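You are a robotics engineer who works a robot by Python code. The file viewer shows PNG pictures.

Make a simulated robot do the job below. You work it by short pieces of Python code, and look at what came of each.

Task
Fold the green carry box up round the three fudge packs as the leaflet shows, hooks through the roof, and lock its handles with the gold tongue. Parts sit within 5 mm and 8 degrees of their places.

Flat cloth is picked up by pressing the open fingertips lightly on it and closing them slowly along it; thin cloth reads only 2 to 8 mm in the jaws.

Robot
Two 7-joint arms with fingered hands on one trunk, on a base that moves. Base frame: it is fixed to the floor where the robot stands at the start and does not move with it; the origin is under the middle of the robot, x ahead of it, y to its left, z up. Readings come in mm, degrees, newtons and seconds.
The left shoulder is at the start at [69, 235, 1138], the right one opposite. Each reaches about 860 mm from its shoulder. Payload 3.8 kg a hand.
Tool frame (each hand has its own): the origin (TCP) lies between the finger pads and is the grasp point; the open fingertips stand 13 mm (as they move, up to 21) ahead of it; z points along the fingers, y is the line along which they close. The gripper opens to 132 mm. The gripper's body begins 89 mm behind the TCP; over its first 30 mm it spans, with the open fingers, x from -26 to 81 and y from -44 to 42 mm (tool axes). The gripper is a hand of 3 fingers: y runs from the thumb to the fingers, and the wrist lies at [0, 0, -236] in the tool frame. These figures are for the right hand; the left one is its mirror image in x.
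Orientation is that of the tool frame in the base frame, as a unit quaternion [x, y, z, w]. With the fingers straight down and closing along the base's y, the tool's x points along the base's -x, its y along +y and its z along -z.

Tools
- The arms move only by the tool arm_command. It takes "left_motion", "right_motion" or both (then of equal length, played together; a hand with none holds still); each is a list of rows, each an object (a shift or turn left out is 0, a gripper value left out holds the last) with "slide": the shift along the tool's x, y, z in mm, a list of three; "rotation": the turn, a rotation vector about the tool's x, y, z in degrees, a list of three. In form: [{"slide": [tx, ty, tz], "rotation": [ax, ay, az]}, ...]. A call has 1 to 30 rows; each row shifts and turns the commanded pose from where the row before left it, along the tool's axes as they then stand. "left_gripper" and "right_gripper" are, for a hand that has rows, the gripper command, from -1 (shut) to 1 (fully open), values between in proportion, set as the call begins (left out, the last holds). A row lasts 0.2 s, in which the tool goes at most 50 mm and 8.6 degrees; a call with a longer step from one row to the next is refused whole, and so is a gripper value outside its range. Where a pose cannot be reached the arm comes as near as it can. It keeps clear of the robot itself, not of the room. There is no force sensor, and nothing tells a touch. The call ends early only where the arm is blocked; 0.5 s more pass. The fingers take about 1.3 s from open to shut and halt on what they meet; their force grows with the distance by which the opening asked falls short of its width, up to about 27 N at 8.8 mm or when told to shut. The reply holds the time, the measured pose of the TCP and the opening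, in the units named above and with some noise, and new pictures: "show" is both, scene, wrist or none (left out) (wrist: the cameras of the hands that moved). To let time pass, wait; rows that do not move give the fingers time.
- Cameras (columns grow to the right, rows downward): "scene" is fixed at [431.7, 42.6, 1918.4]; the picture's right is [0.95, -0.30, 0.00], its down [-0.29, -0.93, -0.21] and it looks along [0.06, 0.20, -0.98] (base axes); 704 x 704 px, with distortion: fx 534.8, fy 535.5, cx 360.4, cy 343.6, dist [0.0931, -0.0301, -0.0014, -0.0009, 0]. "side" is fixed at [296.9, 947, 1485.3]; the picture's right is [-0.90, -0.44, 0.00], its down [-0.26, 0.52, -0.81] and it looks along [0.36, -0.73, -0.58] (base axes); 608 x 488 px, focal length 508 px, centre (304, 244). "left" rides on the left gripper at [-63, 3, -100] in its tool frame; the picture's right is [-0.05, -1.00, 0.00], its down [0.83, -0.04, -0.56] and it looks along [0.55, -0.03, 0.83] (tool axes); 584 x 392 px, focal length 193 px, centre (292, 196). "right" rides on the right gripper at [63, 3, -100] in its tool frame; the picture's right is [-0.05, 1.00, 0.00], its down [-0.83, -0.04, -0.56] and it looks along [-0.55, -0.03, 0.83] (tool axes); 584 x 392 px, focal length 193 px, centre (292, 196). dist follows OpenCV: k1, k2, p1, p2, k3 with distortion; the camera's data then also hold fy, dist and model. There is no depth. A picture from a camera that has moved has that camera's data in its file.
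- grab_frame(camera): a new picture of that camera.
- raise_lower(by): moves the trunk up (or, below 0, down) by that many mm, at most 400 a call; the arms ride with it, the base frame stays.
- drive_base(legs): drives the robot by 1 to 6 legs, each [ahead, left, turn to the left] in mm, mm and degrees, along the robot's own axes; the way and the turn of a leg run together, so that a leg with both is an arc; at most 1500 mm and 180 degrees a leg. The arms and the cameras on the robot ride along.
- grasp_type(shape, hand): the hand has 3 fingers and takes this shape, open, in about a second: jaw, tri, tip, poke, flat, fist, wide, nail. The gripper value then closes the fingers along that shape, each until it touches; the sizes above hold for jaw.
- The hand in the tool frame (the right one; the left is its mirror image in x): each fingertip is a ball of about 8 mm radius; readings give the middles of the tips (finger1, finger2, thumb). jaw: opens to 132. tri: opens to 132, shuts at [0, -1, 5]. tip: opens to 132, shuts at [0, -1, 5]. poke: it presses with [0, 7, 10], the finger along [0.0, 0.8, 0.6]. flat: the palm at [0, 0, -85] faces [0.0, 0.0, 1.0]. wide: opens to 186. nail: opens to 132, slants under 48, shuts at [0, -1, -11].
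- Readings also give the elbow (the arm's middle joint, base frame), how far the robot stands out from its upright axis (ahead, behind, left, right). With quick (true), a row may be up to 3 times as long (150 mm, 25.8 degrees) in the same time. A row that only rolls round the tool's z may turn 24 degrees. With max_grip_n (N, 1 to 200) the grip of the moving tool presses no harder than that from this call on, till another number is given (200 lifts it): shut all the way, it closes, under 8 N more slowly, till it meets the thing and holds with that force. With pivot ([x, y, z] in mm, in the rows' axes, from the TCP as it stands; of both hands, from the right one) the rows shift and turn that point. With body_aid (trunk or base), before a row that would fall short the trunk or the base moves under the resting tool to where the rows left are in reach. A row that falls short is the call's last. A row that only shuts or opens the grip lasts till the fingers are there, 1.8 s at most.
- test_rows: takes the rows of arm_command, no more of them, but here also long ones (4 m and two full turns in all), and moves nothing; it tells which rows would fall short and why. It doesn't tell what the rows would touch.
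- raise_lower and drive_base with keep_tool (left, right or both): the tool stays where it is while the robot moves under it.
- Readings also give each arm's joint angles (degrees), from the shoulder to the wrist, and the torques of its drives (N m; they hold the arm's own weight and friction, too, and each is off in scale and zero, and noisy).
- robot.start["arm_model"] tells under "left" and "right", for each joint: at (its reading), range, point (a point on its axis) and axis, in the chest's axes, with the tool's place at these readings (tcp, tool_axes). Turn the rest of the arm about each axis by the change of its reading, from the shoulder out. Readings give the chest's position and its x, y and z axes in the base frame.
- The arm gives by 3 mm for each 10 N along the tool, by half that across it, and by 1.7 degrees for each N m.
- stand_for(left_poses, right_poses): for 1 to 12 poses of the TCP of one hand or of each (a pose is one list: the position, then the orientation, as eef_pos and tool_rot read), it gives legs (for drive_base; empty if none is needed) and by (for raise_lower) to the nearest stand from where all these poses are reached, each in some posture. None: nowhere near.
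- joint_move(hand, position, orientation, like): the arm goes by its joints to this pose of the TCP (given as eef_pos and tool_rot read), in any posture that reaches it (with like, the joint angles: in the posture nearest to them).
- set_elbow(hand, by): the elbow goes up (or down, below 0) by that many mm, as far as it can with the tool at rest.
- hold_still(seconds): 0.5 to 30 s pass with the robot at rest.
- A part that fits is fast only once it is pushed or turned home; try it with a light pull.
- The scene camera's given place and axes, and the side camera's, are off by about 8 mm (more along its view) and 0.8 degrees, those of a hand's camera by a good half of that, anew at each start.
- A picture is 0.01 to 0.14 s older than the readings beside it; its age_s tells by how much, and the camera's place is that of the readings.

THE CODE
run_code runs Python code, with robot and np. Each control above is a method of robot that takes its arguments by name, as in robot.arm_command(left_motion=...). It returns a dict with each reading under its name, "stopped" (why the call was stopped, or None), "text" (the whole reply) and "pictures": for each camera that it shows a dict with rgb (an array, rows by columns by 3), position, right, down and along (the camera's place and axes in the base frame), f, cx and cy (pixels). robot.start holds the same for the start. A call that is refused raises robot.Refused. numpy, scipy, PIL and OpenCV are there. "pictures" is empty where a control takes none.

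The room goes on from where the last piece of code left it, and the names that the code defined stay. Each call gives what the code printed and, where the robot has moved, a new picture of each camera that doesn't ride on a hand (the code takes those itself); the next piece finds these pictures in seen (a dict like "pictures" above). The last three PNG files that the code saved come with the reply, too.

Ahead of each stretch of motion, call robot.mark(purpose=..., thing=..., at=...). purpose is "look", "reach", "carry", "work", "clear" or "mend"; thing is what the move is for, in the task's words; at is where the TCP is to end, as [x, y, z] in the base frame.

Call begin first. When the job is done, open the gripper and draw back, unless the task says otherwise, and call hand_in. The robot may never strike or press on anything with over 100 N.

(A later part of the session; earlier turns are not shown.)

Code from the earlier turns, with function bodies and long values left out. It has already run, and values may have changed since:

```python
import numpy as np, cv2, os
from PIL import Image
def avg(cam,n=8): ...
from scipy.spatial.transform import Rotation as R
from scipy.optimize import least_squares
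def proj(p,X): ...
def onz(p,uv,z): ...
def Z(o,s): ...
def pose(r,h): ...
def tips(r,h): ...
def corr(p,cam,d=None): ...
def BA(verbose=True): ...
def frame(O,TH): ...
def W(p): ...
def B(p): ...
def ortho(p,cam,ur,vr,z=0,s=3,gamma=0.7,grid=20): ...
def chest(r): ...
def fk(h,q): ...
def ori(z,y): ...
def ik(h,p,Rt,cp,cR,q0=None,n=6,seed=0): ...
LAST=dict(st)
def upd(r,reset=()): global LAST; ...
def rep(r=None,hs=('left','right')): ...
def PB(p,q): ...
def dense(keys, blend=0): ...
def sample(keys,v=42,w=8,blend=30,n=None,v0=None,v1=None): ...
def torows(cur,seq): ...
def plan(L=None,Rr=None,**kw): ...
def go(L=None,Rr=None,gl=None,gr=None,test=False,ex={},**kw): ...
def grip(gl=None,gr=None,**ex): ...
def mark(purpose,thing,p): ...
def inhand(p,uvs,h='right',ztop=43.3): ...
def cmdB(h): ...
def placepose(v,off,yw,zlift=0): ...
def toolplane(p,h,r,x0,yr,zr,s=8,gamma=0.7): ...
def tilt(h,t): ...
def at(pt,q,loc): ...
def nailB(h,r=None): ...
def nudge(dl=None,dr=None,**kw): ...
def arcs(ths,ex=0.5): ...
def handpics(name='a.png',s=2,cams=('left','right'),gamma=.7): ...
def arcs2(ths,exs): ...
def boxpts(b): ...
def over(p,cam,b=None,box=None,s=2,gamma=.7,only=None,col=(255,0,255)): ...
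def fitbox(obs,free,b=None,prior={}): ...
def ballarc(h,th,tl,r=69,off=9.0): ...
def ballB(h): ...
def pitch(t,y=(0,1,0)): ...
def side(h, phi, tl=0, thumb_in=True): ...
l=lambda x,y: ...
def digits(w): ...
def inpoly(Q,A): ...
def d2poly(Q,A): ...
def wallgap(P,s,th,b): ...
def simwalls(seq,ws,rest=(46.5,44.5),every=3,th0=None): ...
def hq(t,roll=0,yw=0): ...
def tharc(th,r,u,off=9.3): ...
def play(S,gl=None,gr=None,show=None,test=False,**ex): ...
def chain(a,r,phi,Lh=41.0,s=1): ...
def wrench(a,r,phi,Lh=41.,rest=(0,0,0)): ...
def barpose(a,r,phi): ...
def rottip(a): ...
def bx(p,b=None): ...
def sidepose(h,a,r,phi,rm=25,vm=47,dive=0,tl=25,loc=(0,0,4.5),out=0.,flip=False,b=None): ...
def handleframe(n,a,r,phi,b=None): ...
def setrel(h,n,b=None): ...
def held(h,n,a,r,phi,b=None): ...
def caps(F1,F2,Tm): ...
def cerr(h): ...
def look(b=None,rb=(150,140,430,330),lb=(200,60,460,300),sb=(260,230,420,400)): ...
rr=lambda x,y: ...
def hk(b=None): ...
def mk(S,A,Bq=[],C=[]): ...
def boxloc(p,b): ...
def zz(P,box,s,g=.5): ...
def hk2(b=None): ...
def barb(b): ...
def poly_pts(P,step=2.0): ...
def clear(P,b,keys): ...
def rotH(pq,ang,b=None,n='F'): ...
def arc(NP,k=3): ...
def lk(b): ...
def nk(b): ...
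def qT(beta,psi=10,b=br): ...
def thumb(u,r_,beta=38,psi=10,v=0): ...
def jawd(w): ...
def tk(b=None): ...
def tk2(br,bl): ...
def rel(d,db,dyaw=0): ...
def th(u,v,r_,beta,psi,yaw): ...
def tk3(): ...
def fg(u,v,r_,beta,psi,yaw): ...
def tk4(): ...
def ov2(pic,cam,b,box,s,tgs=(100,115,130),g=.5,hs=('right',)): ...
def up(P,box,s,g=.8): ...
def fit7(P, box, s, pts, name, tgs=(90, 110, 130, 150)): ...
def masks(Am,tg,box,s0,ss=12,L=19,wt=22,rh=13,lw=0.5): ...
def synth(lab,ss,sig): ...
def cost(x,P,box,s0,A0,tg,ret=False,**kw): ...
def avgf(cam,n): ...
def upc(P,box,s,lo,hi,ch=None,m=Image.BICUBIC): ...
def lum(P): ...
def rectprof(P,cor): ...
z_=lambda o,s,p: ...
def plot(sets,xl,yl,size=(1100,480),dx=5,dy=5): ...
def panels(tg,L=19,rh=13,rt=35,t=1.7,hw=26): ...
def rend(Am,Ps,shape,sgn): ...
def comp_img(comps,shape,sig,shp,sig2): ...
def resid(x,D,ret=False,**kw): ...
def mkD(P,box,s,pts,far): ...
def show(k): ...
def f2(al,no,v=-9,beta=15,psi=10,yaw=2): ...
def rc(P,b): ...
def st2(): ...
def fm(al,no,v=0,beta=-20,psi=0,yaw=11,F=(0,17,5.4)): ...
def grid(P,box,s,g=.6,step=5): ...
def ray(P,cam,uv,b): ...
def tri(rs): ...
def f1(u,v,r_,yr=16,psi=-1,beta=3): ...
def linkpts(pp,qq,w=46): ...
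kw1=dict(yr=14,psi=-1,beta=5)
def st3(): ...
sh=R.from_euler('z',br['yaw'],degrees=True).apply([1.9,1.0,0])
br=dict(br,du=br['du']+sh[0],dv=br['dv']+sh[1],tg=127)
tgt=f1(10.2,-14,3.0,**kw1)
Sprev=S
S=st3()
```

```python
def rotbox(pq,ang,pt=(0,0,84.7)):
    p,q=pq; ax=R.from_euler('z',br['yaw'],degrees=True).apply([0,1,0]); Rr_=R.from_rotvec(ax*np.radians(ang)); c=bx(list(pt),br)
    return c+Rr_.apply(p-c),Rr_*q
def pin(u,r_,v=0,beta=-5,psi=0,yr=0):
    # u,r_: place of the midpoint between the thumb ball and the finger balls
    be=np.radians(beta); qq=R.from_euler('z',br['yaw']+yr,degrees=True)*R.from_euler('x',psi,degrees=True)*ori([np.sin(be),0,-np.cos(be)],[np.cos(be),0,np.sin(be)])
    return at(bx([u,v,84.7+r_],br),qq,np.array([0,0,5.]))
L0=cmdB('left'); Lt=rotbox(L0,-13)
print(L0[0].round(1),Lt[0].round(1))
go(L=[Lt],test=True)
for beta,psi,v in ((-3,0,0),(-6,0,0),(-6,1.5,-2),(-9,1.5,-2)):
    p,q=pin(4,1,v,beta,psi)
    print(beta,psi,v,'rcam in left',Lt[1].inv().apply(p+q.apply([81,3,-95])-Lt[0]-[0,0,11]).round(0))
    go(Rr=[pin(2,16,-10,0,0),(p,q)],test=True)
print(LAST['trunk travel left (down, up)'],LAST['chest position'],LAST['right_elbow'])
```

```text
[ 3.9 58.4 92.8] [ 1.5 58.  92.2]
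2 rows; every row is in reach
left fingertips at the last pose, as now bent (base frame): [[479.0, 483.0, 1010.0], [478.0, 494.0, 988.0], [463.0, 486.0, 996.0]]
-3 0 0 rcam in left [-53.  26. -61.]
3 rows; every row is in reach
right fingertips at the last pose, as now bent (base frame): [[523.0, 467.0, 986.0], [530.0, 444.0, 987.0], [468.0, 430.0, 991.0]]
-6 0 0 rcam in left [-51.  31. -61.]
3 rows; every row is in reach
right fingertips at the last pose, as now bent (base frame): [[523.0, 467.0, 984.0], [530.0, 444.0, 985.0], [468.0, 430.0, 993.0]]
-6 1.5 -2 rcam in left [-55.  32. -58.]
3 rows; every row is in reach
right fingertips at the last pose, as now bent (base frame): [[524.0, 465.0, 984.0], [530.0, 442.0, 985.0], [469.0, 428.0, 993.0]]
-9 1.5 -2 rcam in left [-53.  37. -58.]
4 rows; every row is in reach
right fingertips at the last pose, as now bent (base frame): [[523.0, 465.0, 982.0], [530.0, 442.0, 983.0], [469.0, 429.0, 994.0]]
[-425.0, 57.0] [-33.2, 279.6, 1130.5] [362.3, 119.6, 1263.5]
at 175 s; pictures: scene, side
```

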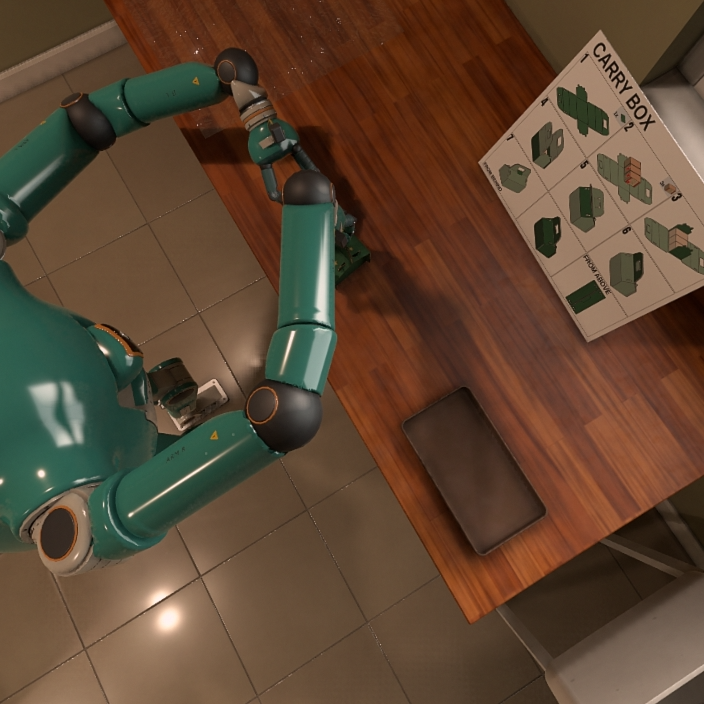

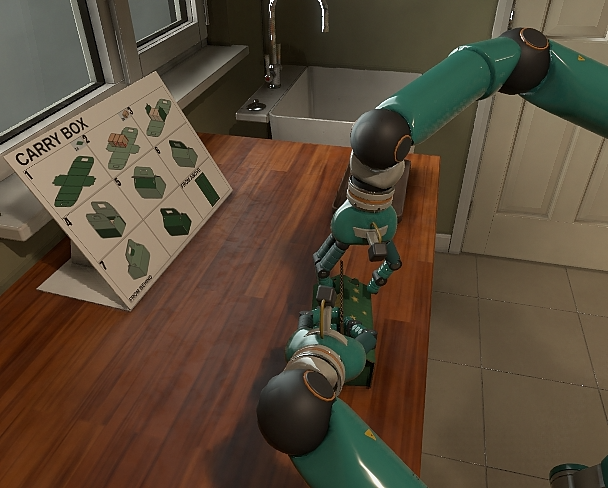

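```python
pm,qm=pose(LAST,'left'); pm=B(pm); eL=pm-L0[0]
Lt=(rotbox((pm,L0[1]),-13)[0]-eL,rotbox(L0,-13)[1])
kwp=dict(v=-1.5,beta=-8,psi=1)
tgt=pin(4,9,**kwp)
mark('mend','gold tongue',tgt[0])
Sprev=S
p0,q0=cmdB('right')
path=[(p0+R.from_euler('z',br['yaw'],degrees=True).apply([8,3,10]),q0),pin(2,15,-12,-2,0,4),tgt]
SP=plan([Lt],path,n=9,blend=3)
play(SP,None,30); rep()
def st4(tg=131,tilt=13):
    print('tips',[(boxloc(B(t),br)-[0,0,84.7]).round(1).tolist() for t in tips(LAST,'right')],'normal',[rc(B(t),br)[2] for t in tips(LAST,'right')[:2]])
    S={c:avg(c,12) for c in ('right','left')}
    b=dict(br,hN=-60.8-tilt,hF=-60.6+tilt,tg=tg)
    Image.fromarray(over(S['left'],'left',b,box=(215,50,355,260),s=6,gamma=.5)).save('a.png')
    Image.fromarray(over(S['right'],'right',b,box=(220,110,380,290),s=6,gamma=.55)).save('b.png')
    Image.fromarray(np.hstack([zz(Sprev['left'],(245,110,290,170),14,.6),zz(S['left'],(245,110,290,170),14,.6)])).save('c.png')
    return S
S=st4()
```

```text
t 177.9 stopped None
left: B[  2.3  57.9 104.8] z[0.07, -0.9, -0.44] y[0.98, -0.02, 0.21] w 3.4 J [  65.1   52.6  -22.8   89.5  -67.    69.1 -153.8] err [ 3.4  0.4 12.4] 0.9
right: B[19.3  3.  97.7] z[-0.14, -0.01, -0.99] y[0.98, 0.17, -0.14] w 28.9 J [126.1  14.4 -95.3  30.1 121.5 -97.9  30.9] err [-0.1 -1.3  2.1] 0.1
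tips [[26.0, 9.3, 7.9], [26.3, -14.3, 6.6], [-19.5, -3.5, 15.5]] normal [np.float64(18.4), np.float64(17.4)]
at 178 s; pictures: scene, side, a.png, b.png, c.png
```

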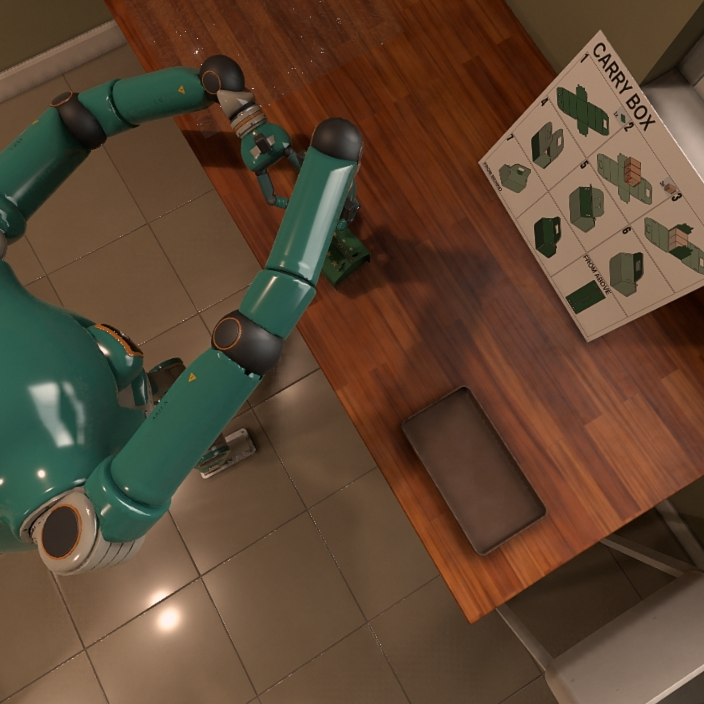

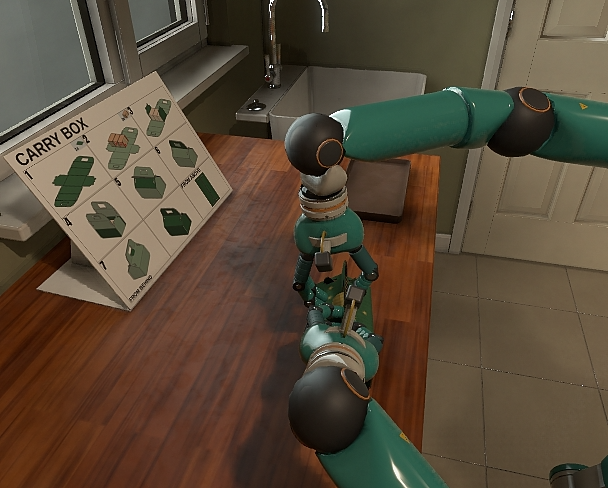

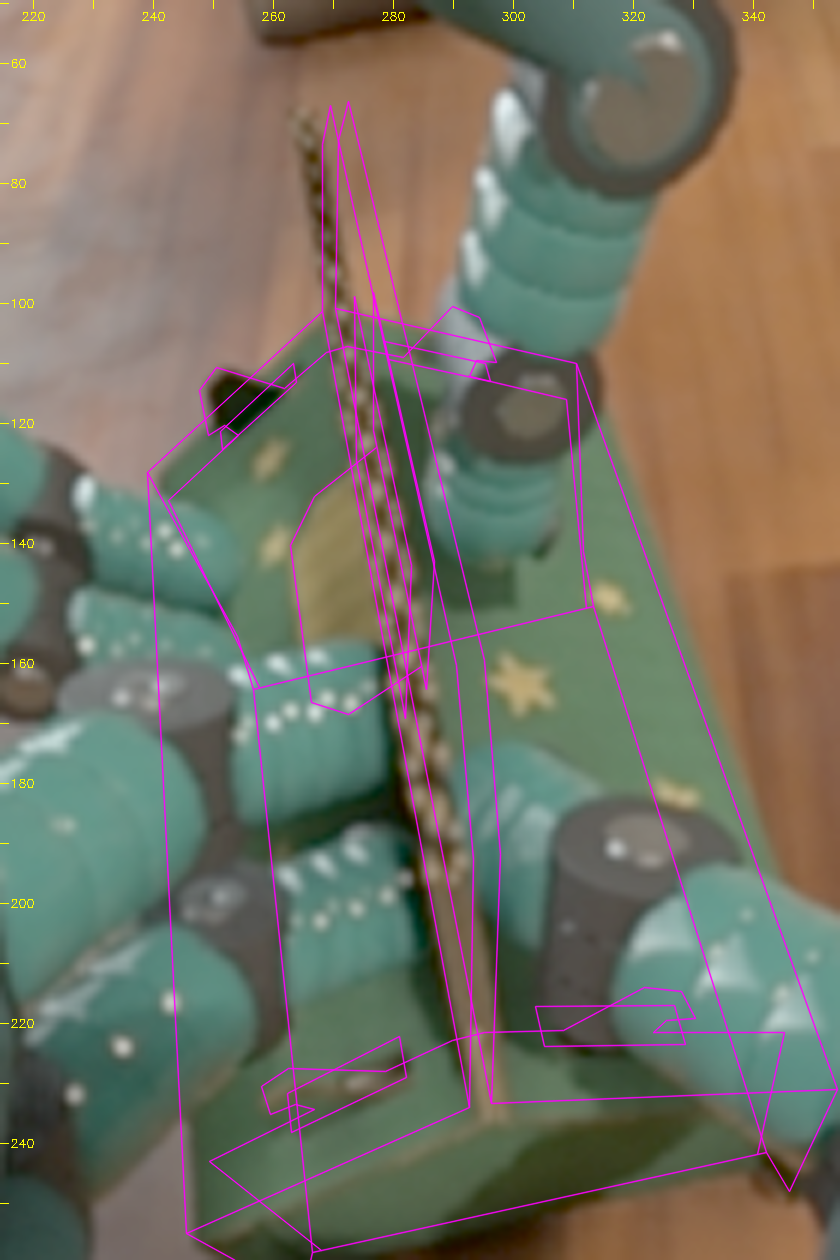

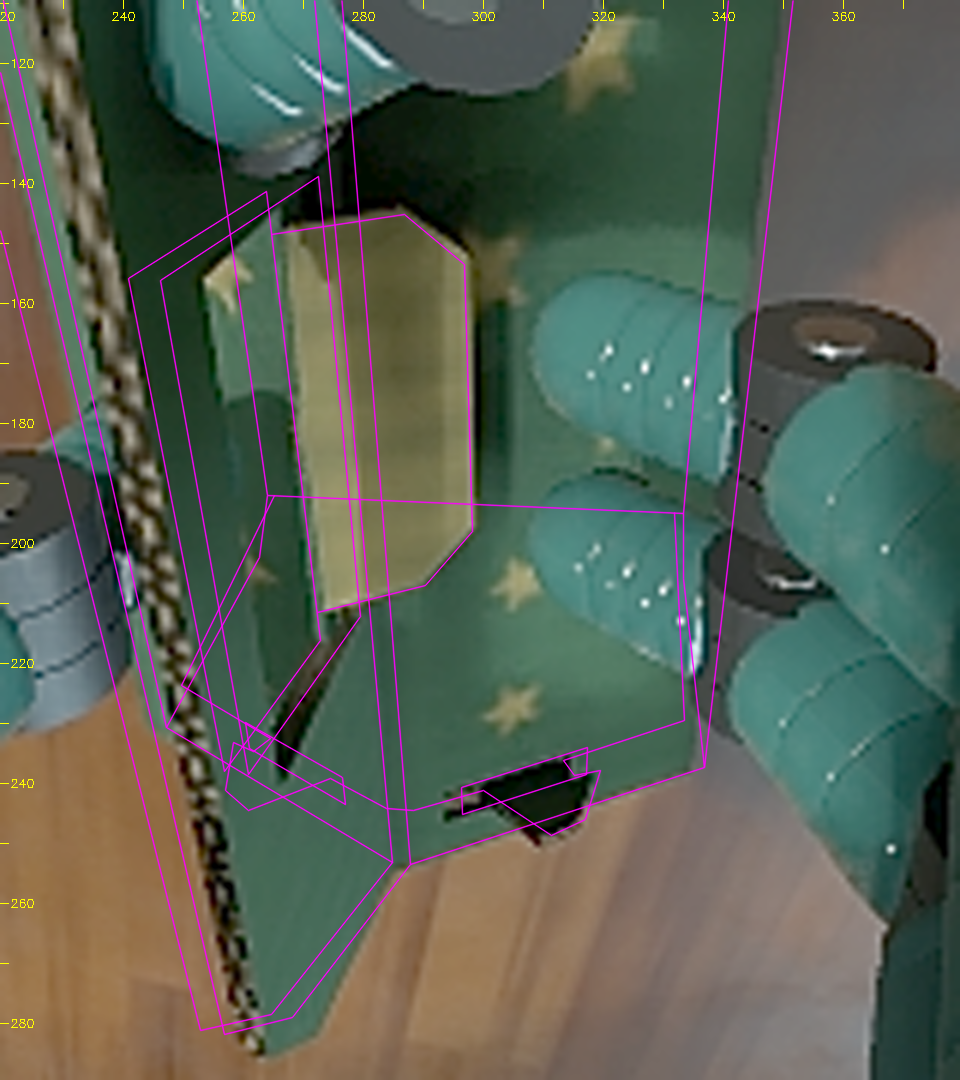

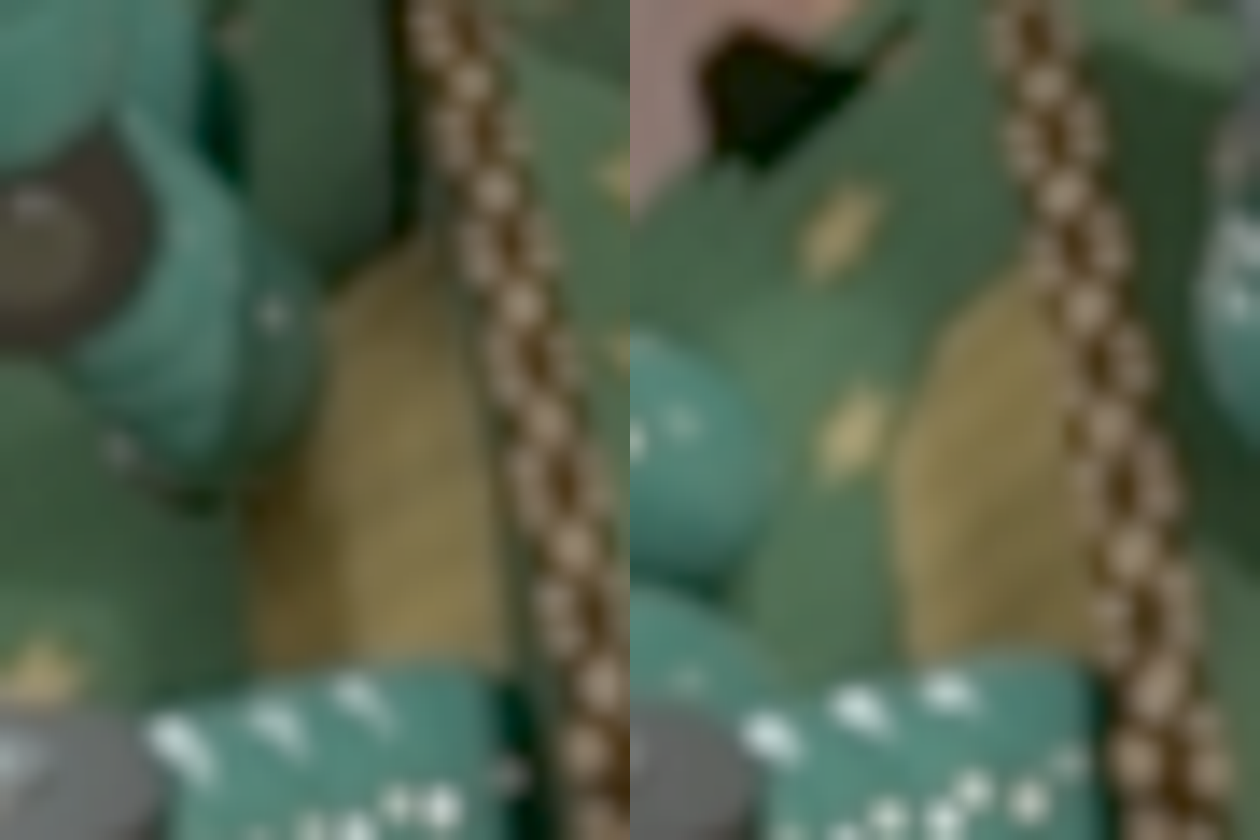

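```python
def fit2(obs,b0,free=('du','dv','dz','yaw','tilt','tg'),prior={'dz':1,'yaw':2}):
    b=dict(b0); b.setdefault('tilt',0)
    def mk(x):
        bb=dict(b); bb.update(zip(free,x)); bb['hN']=-60.8-bb['tilt']; bb['hF']=-60.6+bb['tilt']; return bb
    def f(x):
        bb=mk(x); o=boxpts(bb); r=[]
        a=np.radians(bb['tg']-bb['tilt']); nrm=R.from_euler('z',bb['yaw'],degrees=True).apply([-np.cos(a),0,np.sin(a)])
        for cam,p,k,i,uv in obs: r+=list(proj(corr(p,cam),W(o[k][i]+(0.85*nrm if k=='tg' else 0)))[0]+.5-np.array(uv))
        for k,sg in prior.items(): r.append((bb[k]-b[k])/sg)
        return np.array(r)
    s=least_squares(f,[b[k] for k in free],loss='soft_l1'); bb=mk([float(x) for x in s.x])
    print({k:round(bb[k],1) for k in free},'abs tongue',round(bb['tg']-bb['tilt'],1),'res',s.fun.round(1)); return bb
a=Z((220,110),6)
oR=[('right',S['right'],k,i,a(*uv)) for k,i,uv in (('tg',1,(400,210)),('tg',2,(467,253)),('tg',3,(473,530)),('tg',4,(427,587)),('tg',5,(323,610)),('rF',2,(400,873)),('hF',4,(318,1035)),('hF',3,(262,1057)),('oF',2,(280,783)),('oF',1,(202,277)))]
b3=fit2(oR,dict(br,tilt=10,tg=130))
o=boxpts(b3); print('tip',(boxloc(o['tg'][2],b3)-[0,0,84.7]).round(1),rc(o['tg'][2],b3),'tip in br',(boxloc(o['tg'][2],br)-[0,0,84.7]).round(1))
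p_,q_=pose(LAST,'right'); print(np.round([q_.inv().apply(np.array(t)-p_) for t in tips(LAST,'right')],1))
```

```text
{'du': 12.9, 'dv': 5.9, 'dz': -2.0, 'yaw': 9.7, 'tilt': 4.7, 'tg': 129.1} abs tongue 124.3 res [ 1.3 -0.3 -0.2  0.7 -0.1 -0.4  0.1 -0.3 -0.2  1.4 -0.1 -1.  -0.2 -0.5  0.9 -0.4 -0.2  0.4 -0.5  0.1  1.1 -0.1]
tip [13.2 16.   2.2] [ 9.2 16.   7.1] tip in br [11.9 17.1  3.3]
[[ 12.   22.6   5.3]
 [-11.6  23.    6.2]
 [ -0.7 -23.6   3.9]]
at 178 s; pictures: none, as the robot has not moved
```

```python
Lt2=(rotbox((pm,L0[1]),-20)[0]-eL,rotbox(L0,-20)[1])
kwp=dict(v=2,beta=-7,psi=0.5)
tgt=pin(3.6,0.2,**kwp)
go(L=[Lt2],Rr=[tgt],test=True,n=4)
```

```text
4 rows; every row is in reach
left fingertips at the last pose, as now bent (base frame): [[475.0, 480.0, 1010.0], [474.0, 492.0, 989.0], [459.0, 484.0, 995.0]]
right fingertips at the last pose, as now bent (base frame): [[512.0, 465.0, 985.0], [522.0, 443.0, 984.0], [474.0, 435.0, 992.0]]
at 178 s; pictures: scene, side
```

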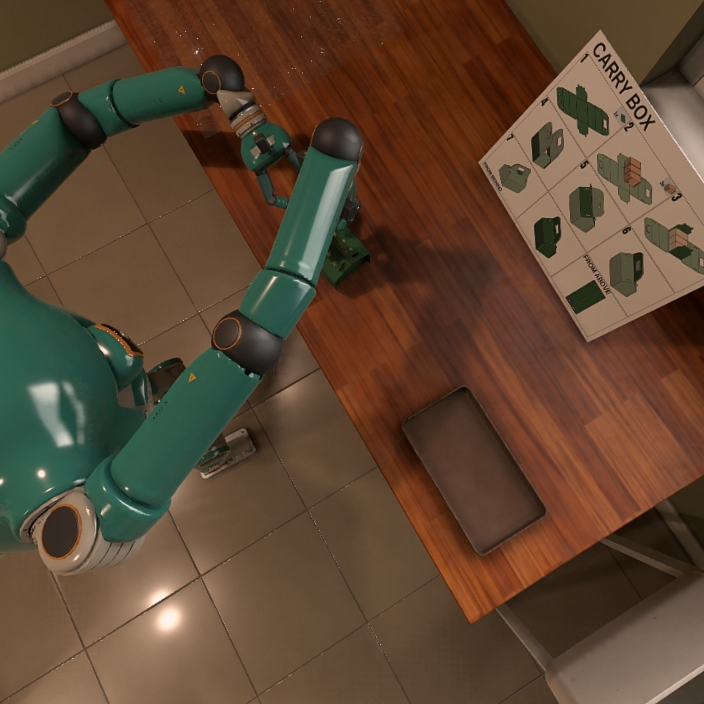

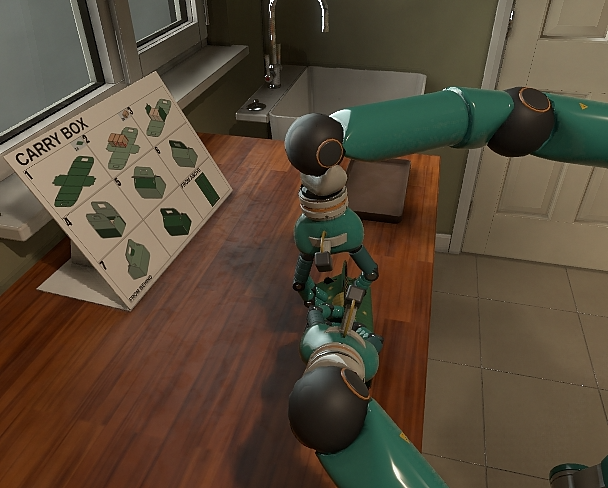

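```python
mark('mend','gold tongue',tgt[0])
Sprev=S
go(L=[Lt2],Rr=[tgt],n=4)
S=st4(129,11)
```

```text
t 179.1 stopped None
left: B[  0.2  57.2 103.7] z[0.13, -0.89, -0.44] y[0.95, -0.02, 0.32] w 3.5 J [  63.2   53.6  -22.    93.8  -70.3   65.8 -156.5] err [ 4.   0.1 11.9] 1.0
right: B[20.4  7.9 87.7] z[-0.12, -0.01, -0.99] y[0.98, 0.17, -0.12] w 28.9 J [125.6  14.4 -95.4  31.7 120.6 -96.   32. ] err [2.1 0.2 0.9] 0.2
tips [[28.0, 13.9, -1.8], [28.3, -9.7, -3.1], [-17.6, 1.1, 5.2]] normal [np.float64(10.9), np.float64(10.0)]
at 179 s; pictures: scene, side, a.png, b.png, c.png
```

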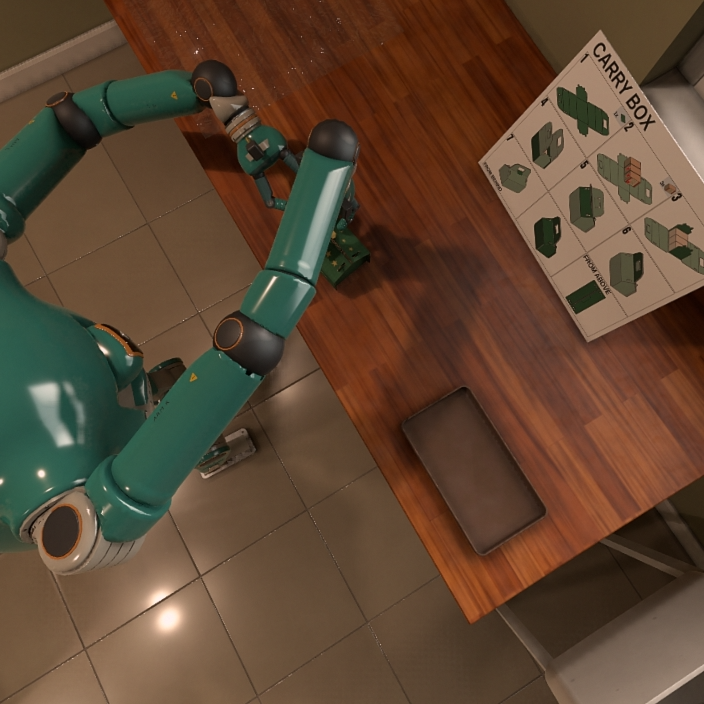

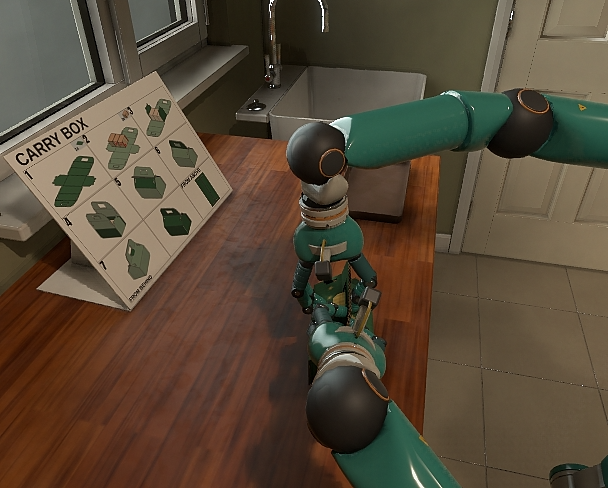

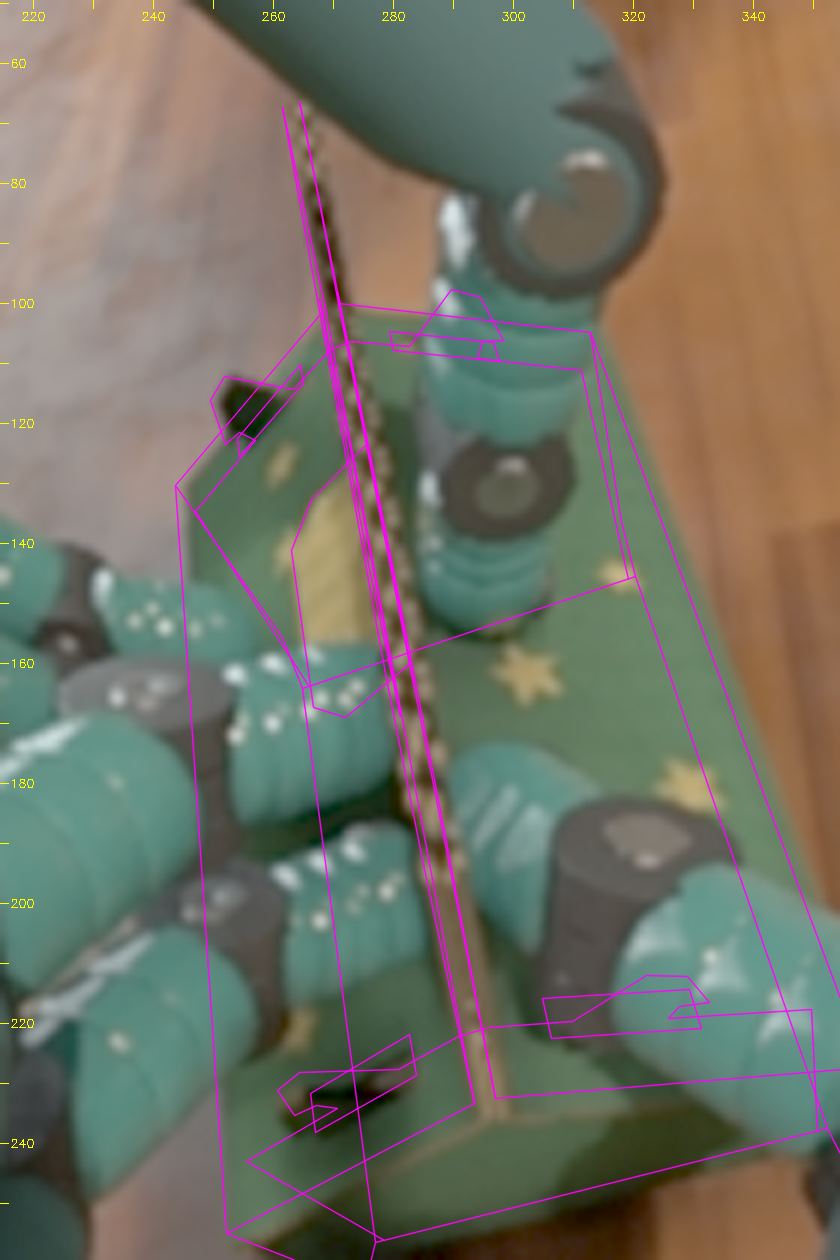

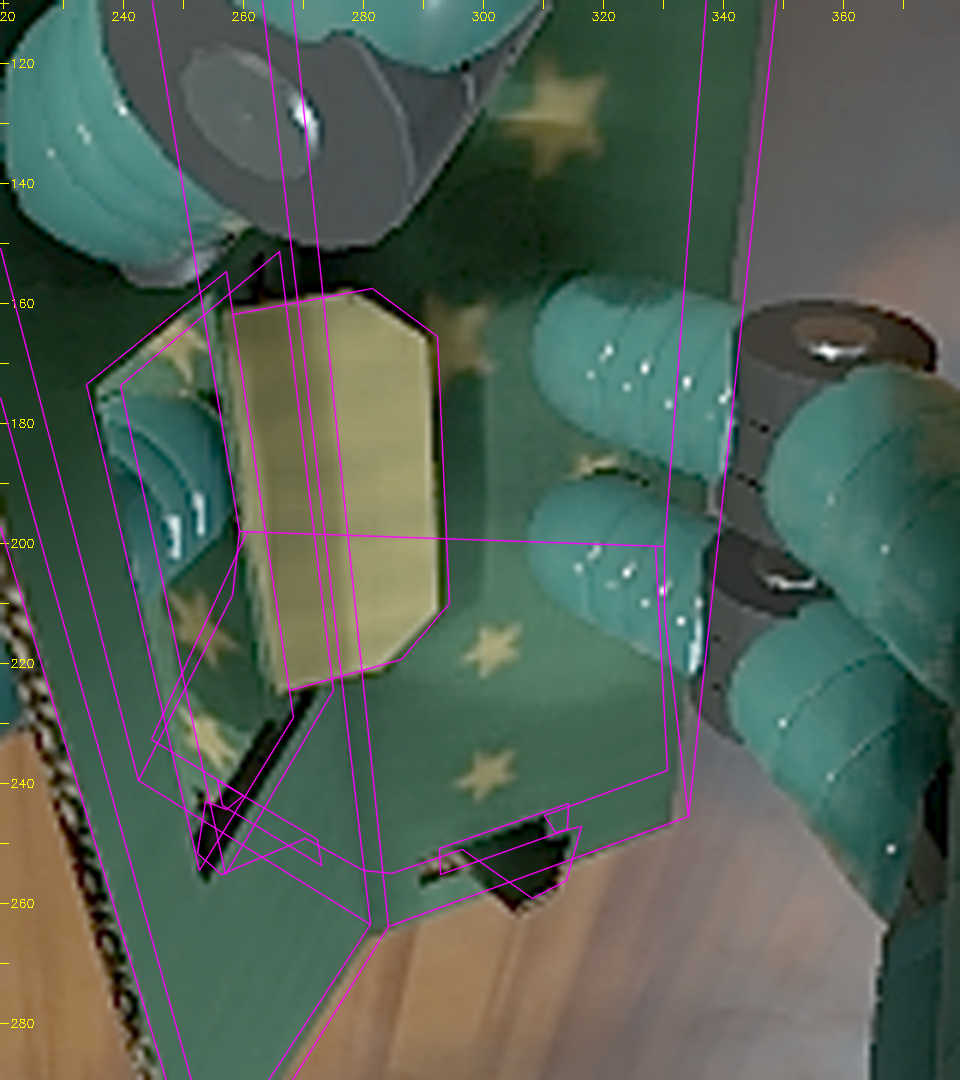

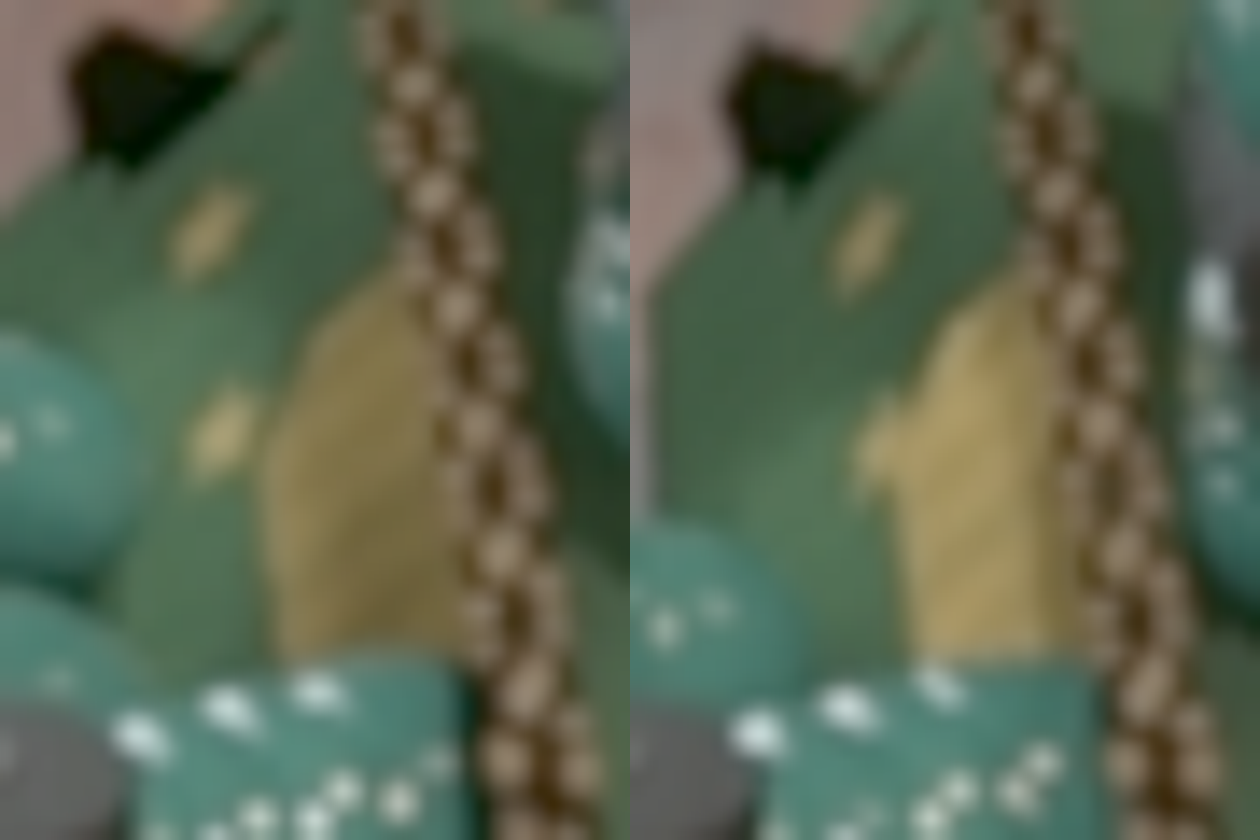

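```python
tgt=pin(0.9,1.7,**kwp)
mark('mend','gold tongue',tgt[0])
Sprev=S
SP=plan(None,[tgt],n=2); SP['right']=list(SP['right'])+[SP['right'][-1]]*4
play(SP,None,0,max_grip_n=20); rep()
S=st4(129,11)
```

```text
t 180.3 stopped None
left: B[  0.1  57.1 103.7] z[0.13, -0.89, -0.44] y[0.95, -0.02, 0.32] w 3.5 J [  63.2   53.6  -22.    93.8  -70.3   65.9 -156.5] err [ 3.9  0.  11.9] 1.0
right: B[18.   8.6 89.7] z[-0.12, -0.01, -0.99] y[0.98, 0.17, -0.12] w 12.3 J [125.9  15.7 -95.2  34.7 120.5 -95.3  33.5] err [2.3 1.4 1.4] 0.1
tips [[17.9, 15.6, 0.9], [17.6, -8.8, 1.3], [-11.5, 3.6, 6.4]] normal [np.float64(8.3), np.float64(8.5)]
at 180 s; pictures: scene, side, a.png, b.png, c.png
```

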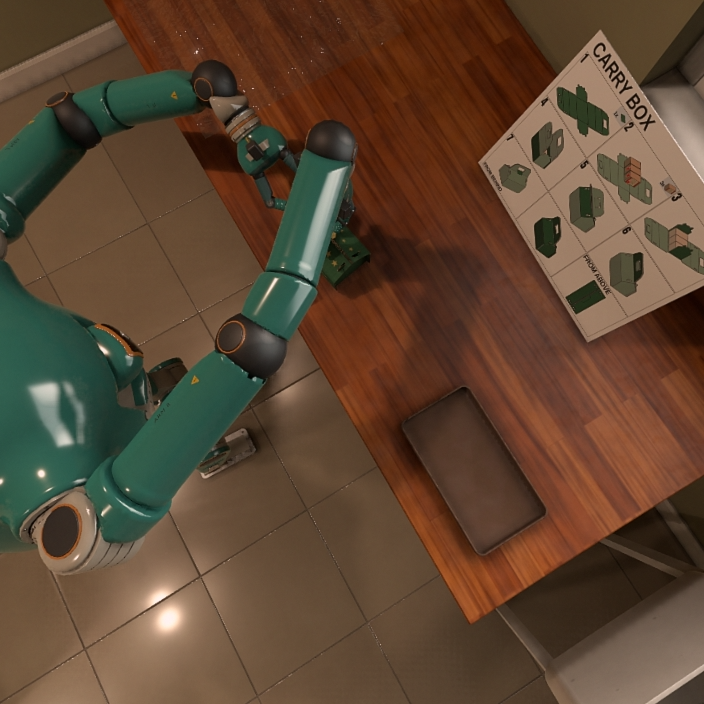

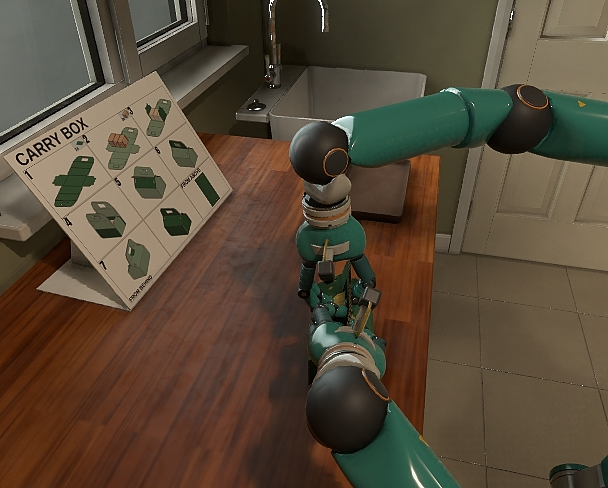

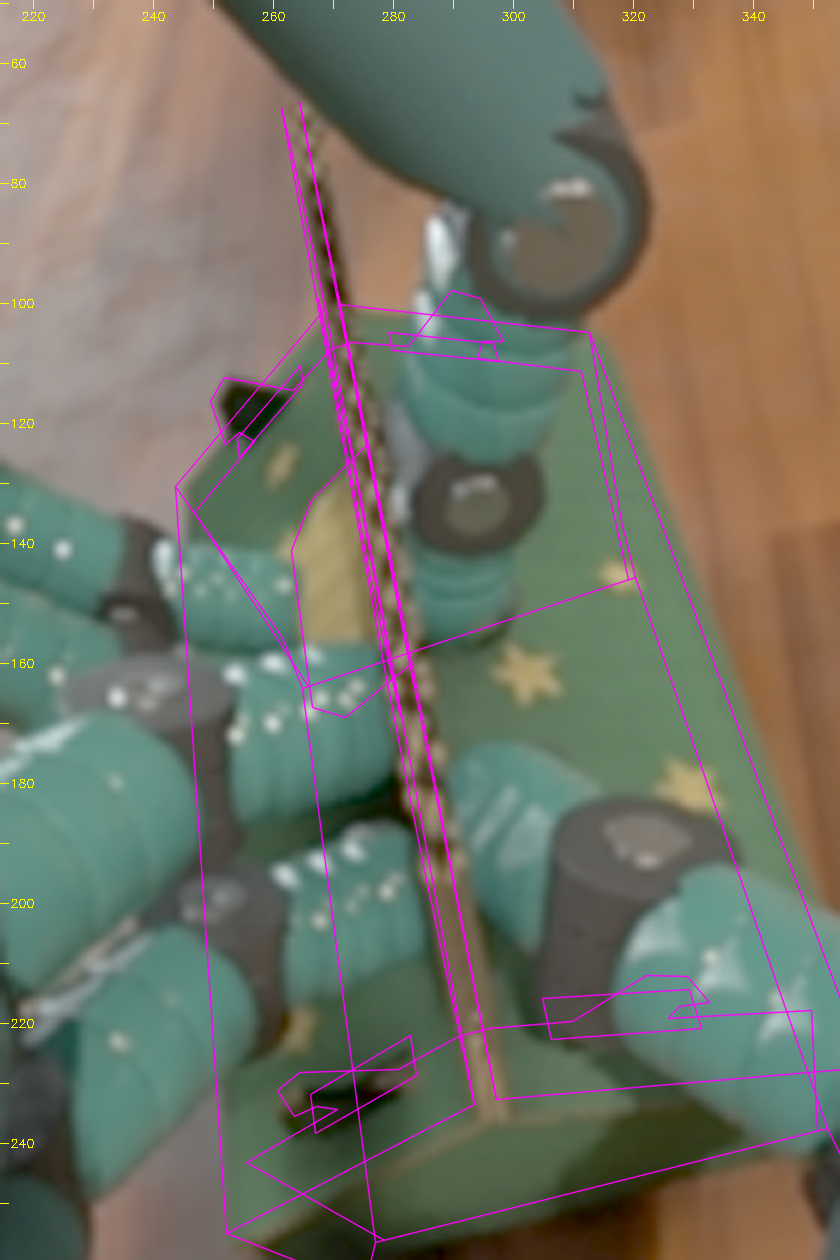

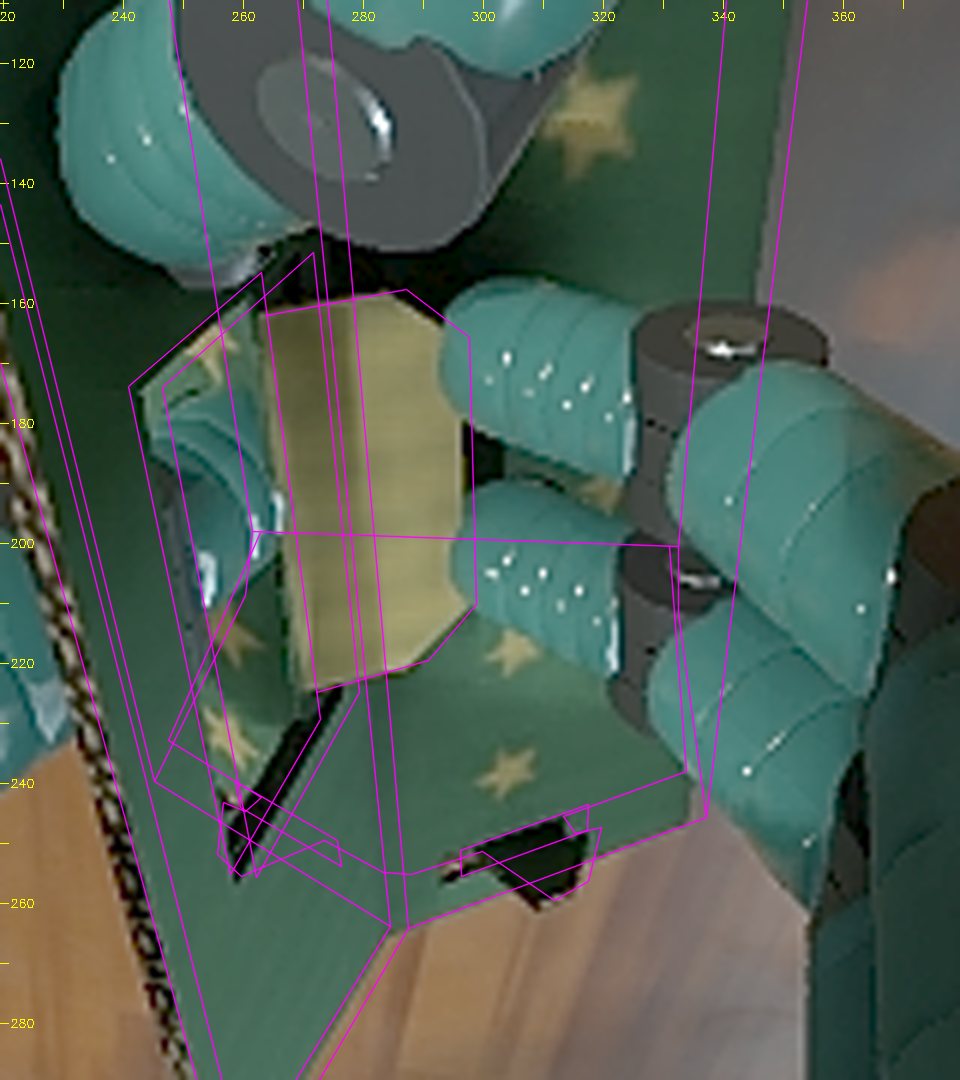

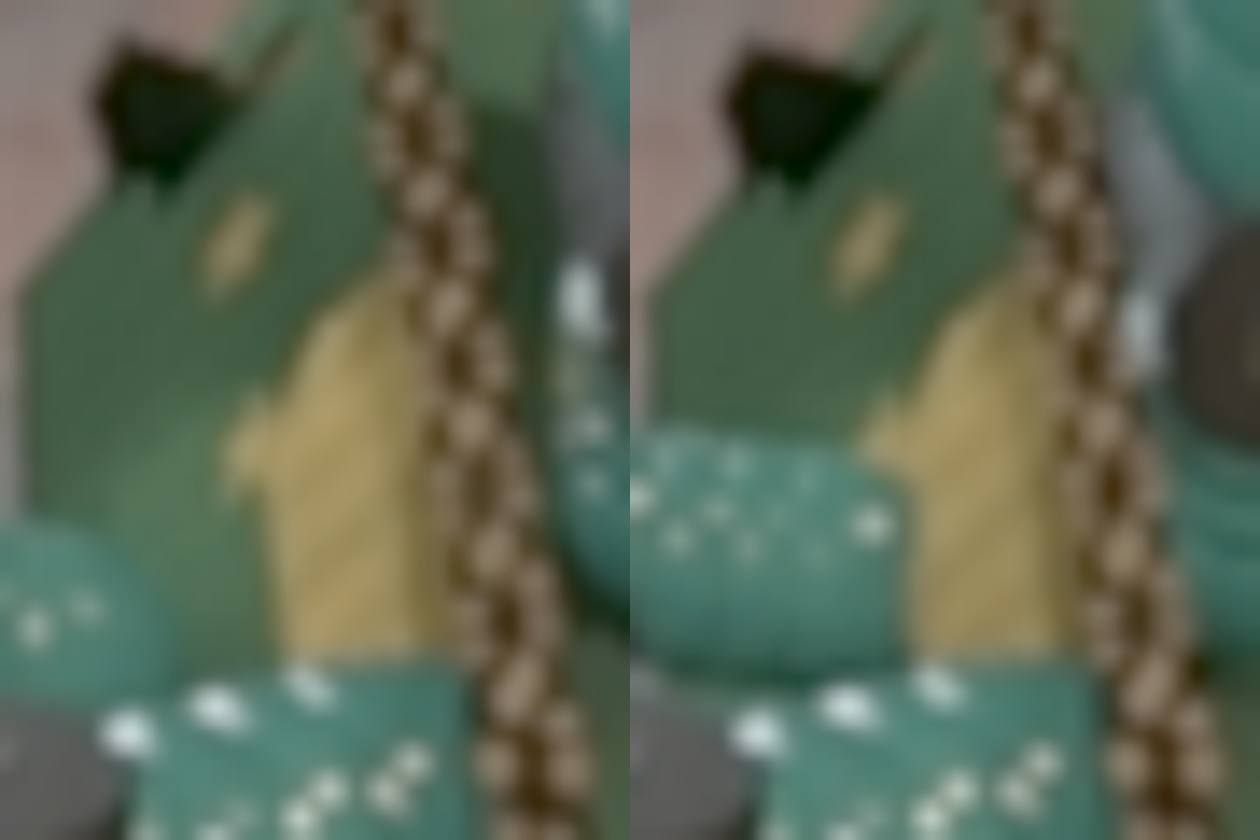

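```python
thumb=(-11.5-2.3,2,84.7+6.4-1.4)
tgt=rotbox(cmdB('right'),-9,thumb)
Lt3=(rotbox((pm,L0[1]),-14)[0]-eL,rotbox(L0,-14)[1])
print((boxloc(tgt[0]+tgt[1].apply([0,14.7,5]),br)-boxloc(cmdB('right')[0]+cmdB('right')[1].apply([0,14.7,5]),br)).round(1))
mark('mend','gold tongue',tgt[0])
Sprev=S
go(L=[Lt3],Rr=[tgt],n=4)
S=st4(118,9)
```

```text
[0.4 0.  4.6]
t 181.6 stopped None
left: B[  0.4  56.7 105.4] z[0.08, -0.89, -0.44] y[0.97, -0.02, 0.23] w 3.3 J [  65.1   52.9  -22.6   90.5  -67.4   68.9 -154. ] err [ 1.9 -0.7 13. ] 0.8
right: B[16.4  6.5 89.7] z[0.03, 0.01, -1.0] y[0.99, 0.17, 0.03] w 13.6 J [129.6  25.5 -98.1  56.7 118.5 -82.2  44.1] err [ 1.1 -0.7 -0.9] 0.4
tips [[16.8, 13.6, 3.0], [17.2, -11.2, 2.8], [-11.8, 1.2, 4.7]] normal [np.float64(9.7), np.float64(9.6)]
at 182 s; pictures: scene, side, a.png, b.png, c.png
```

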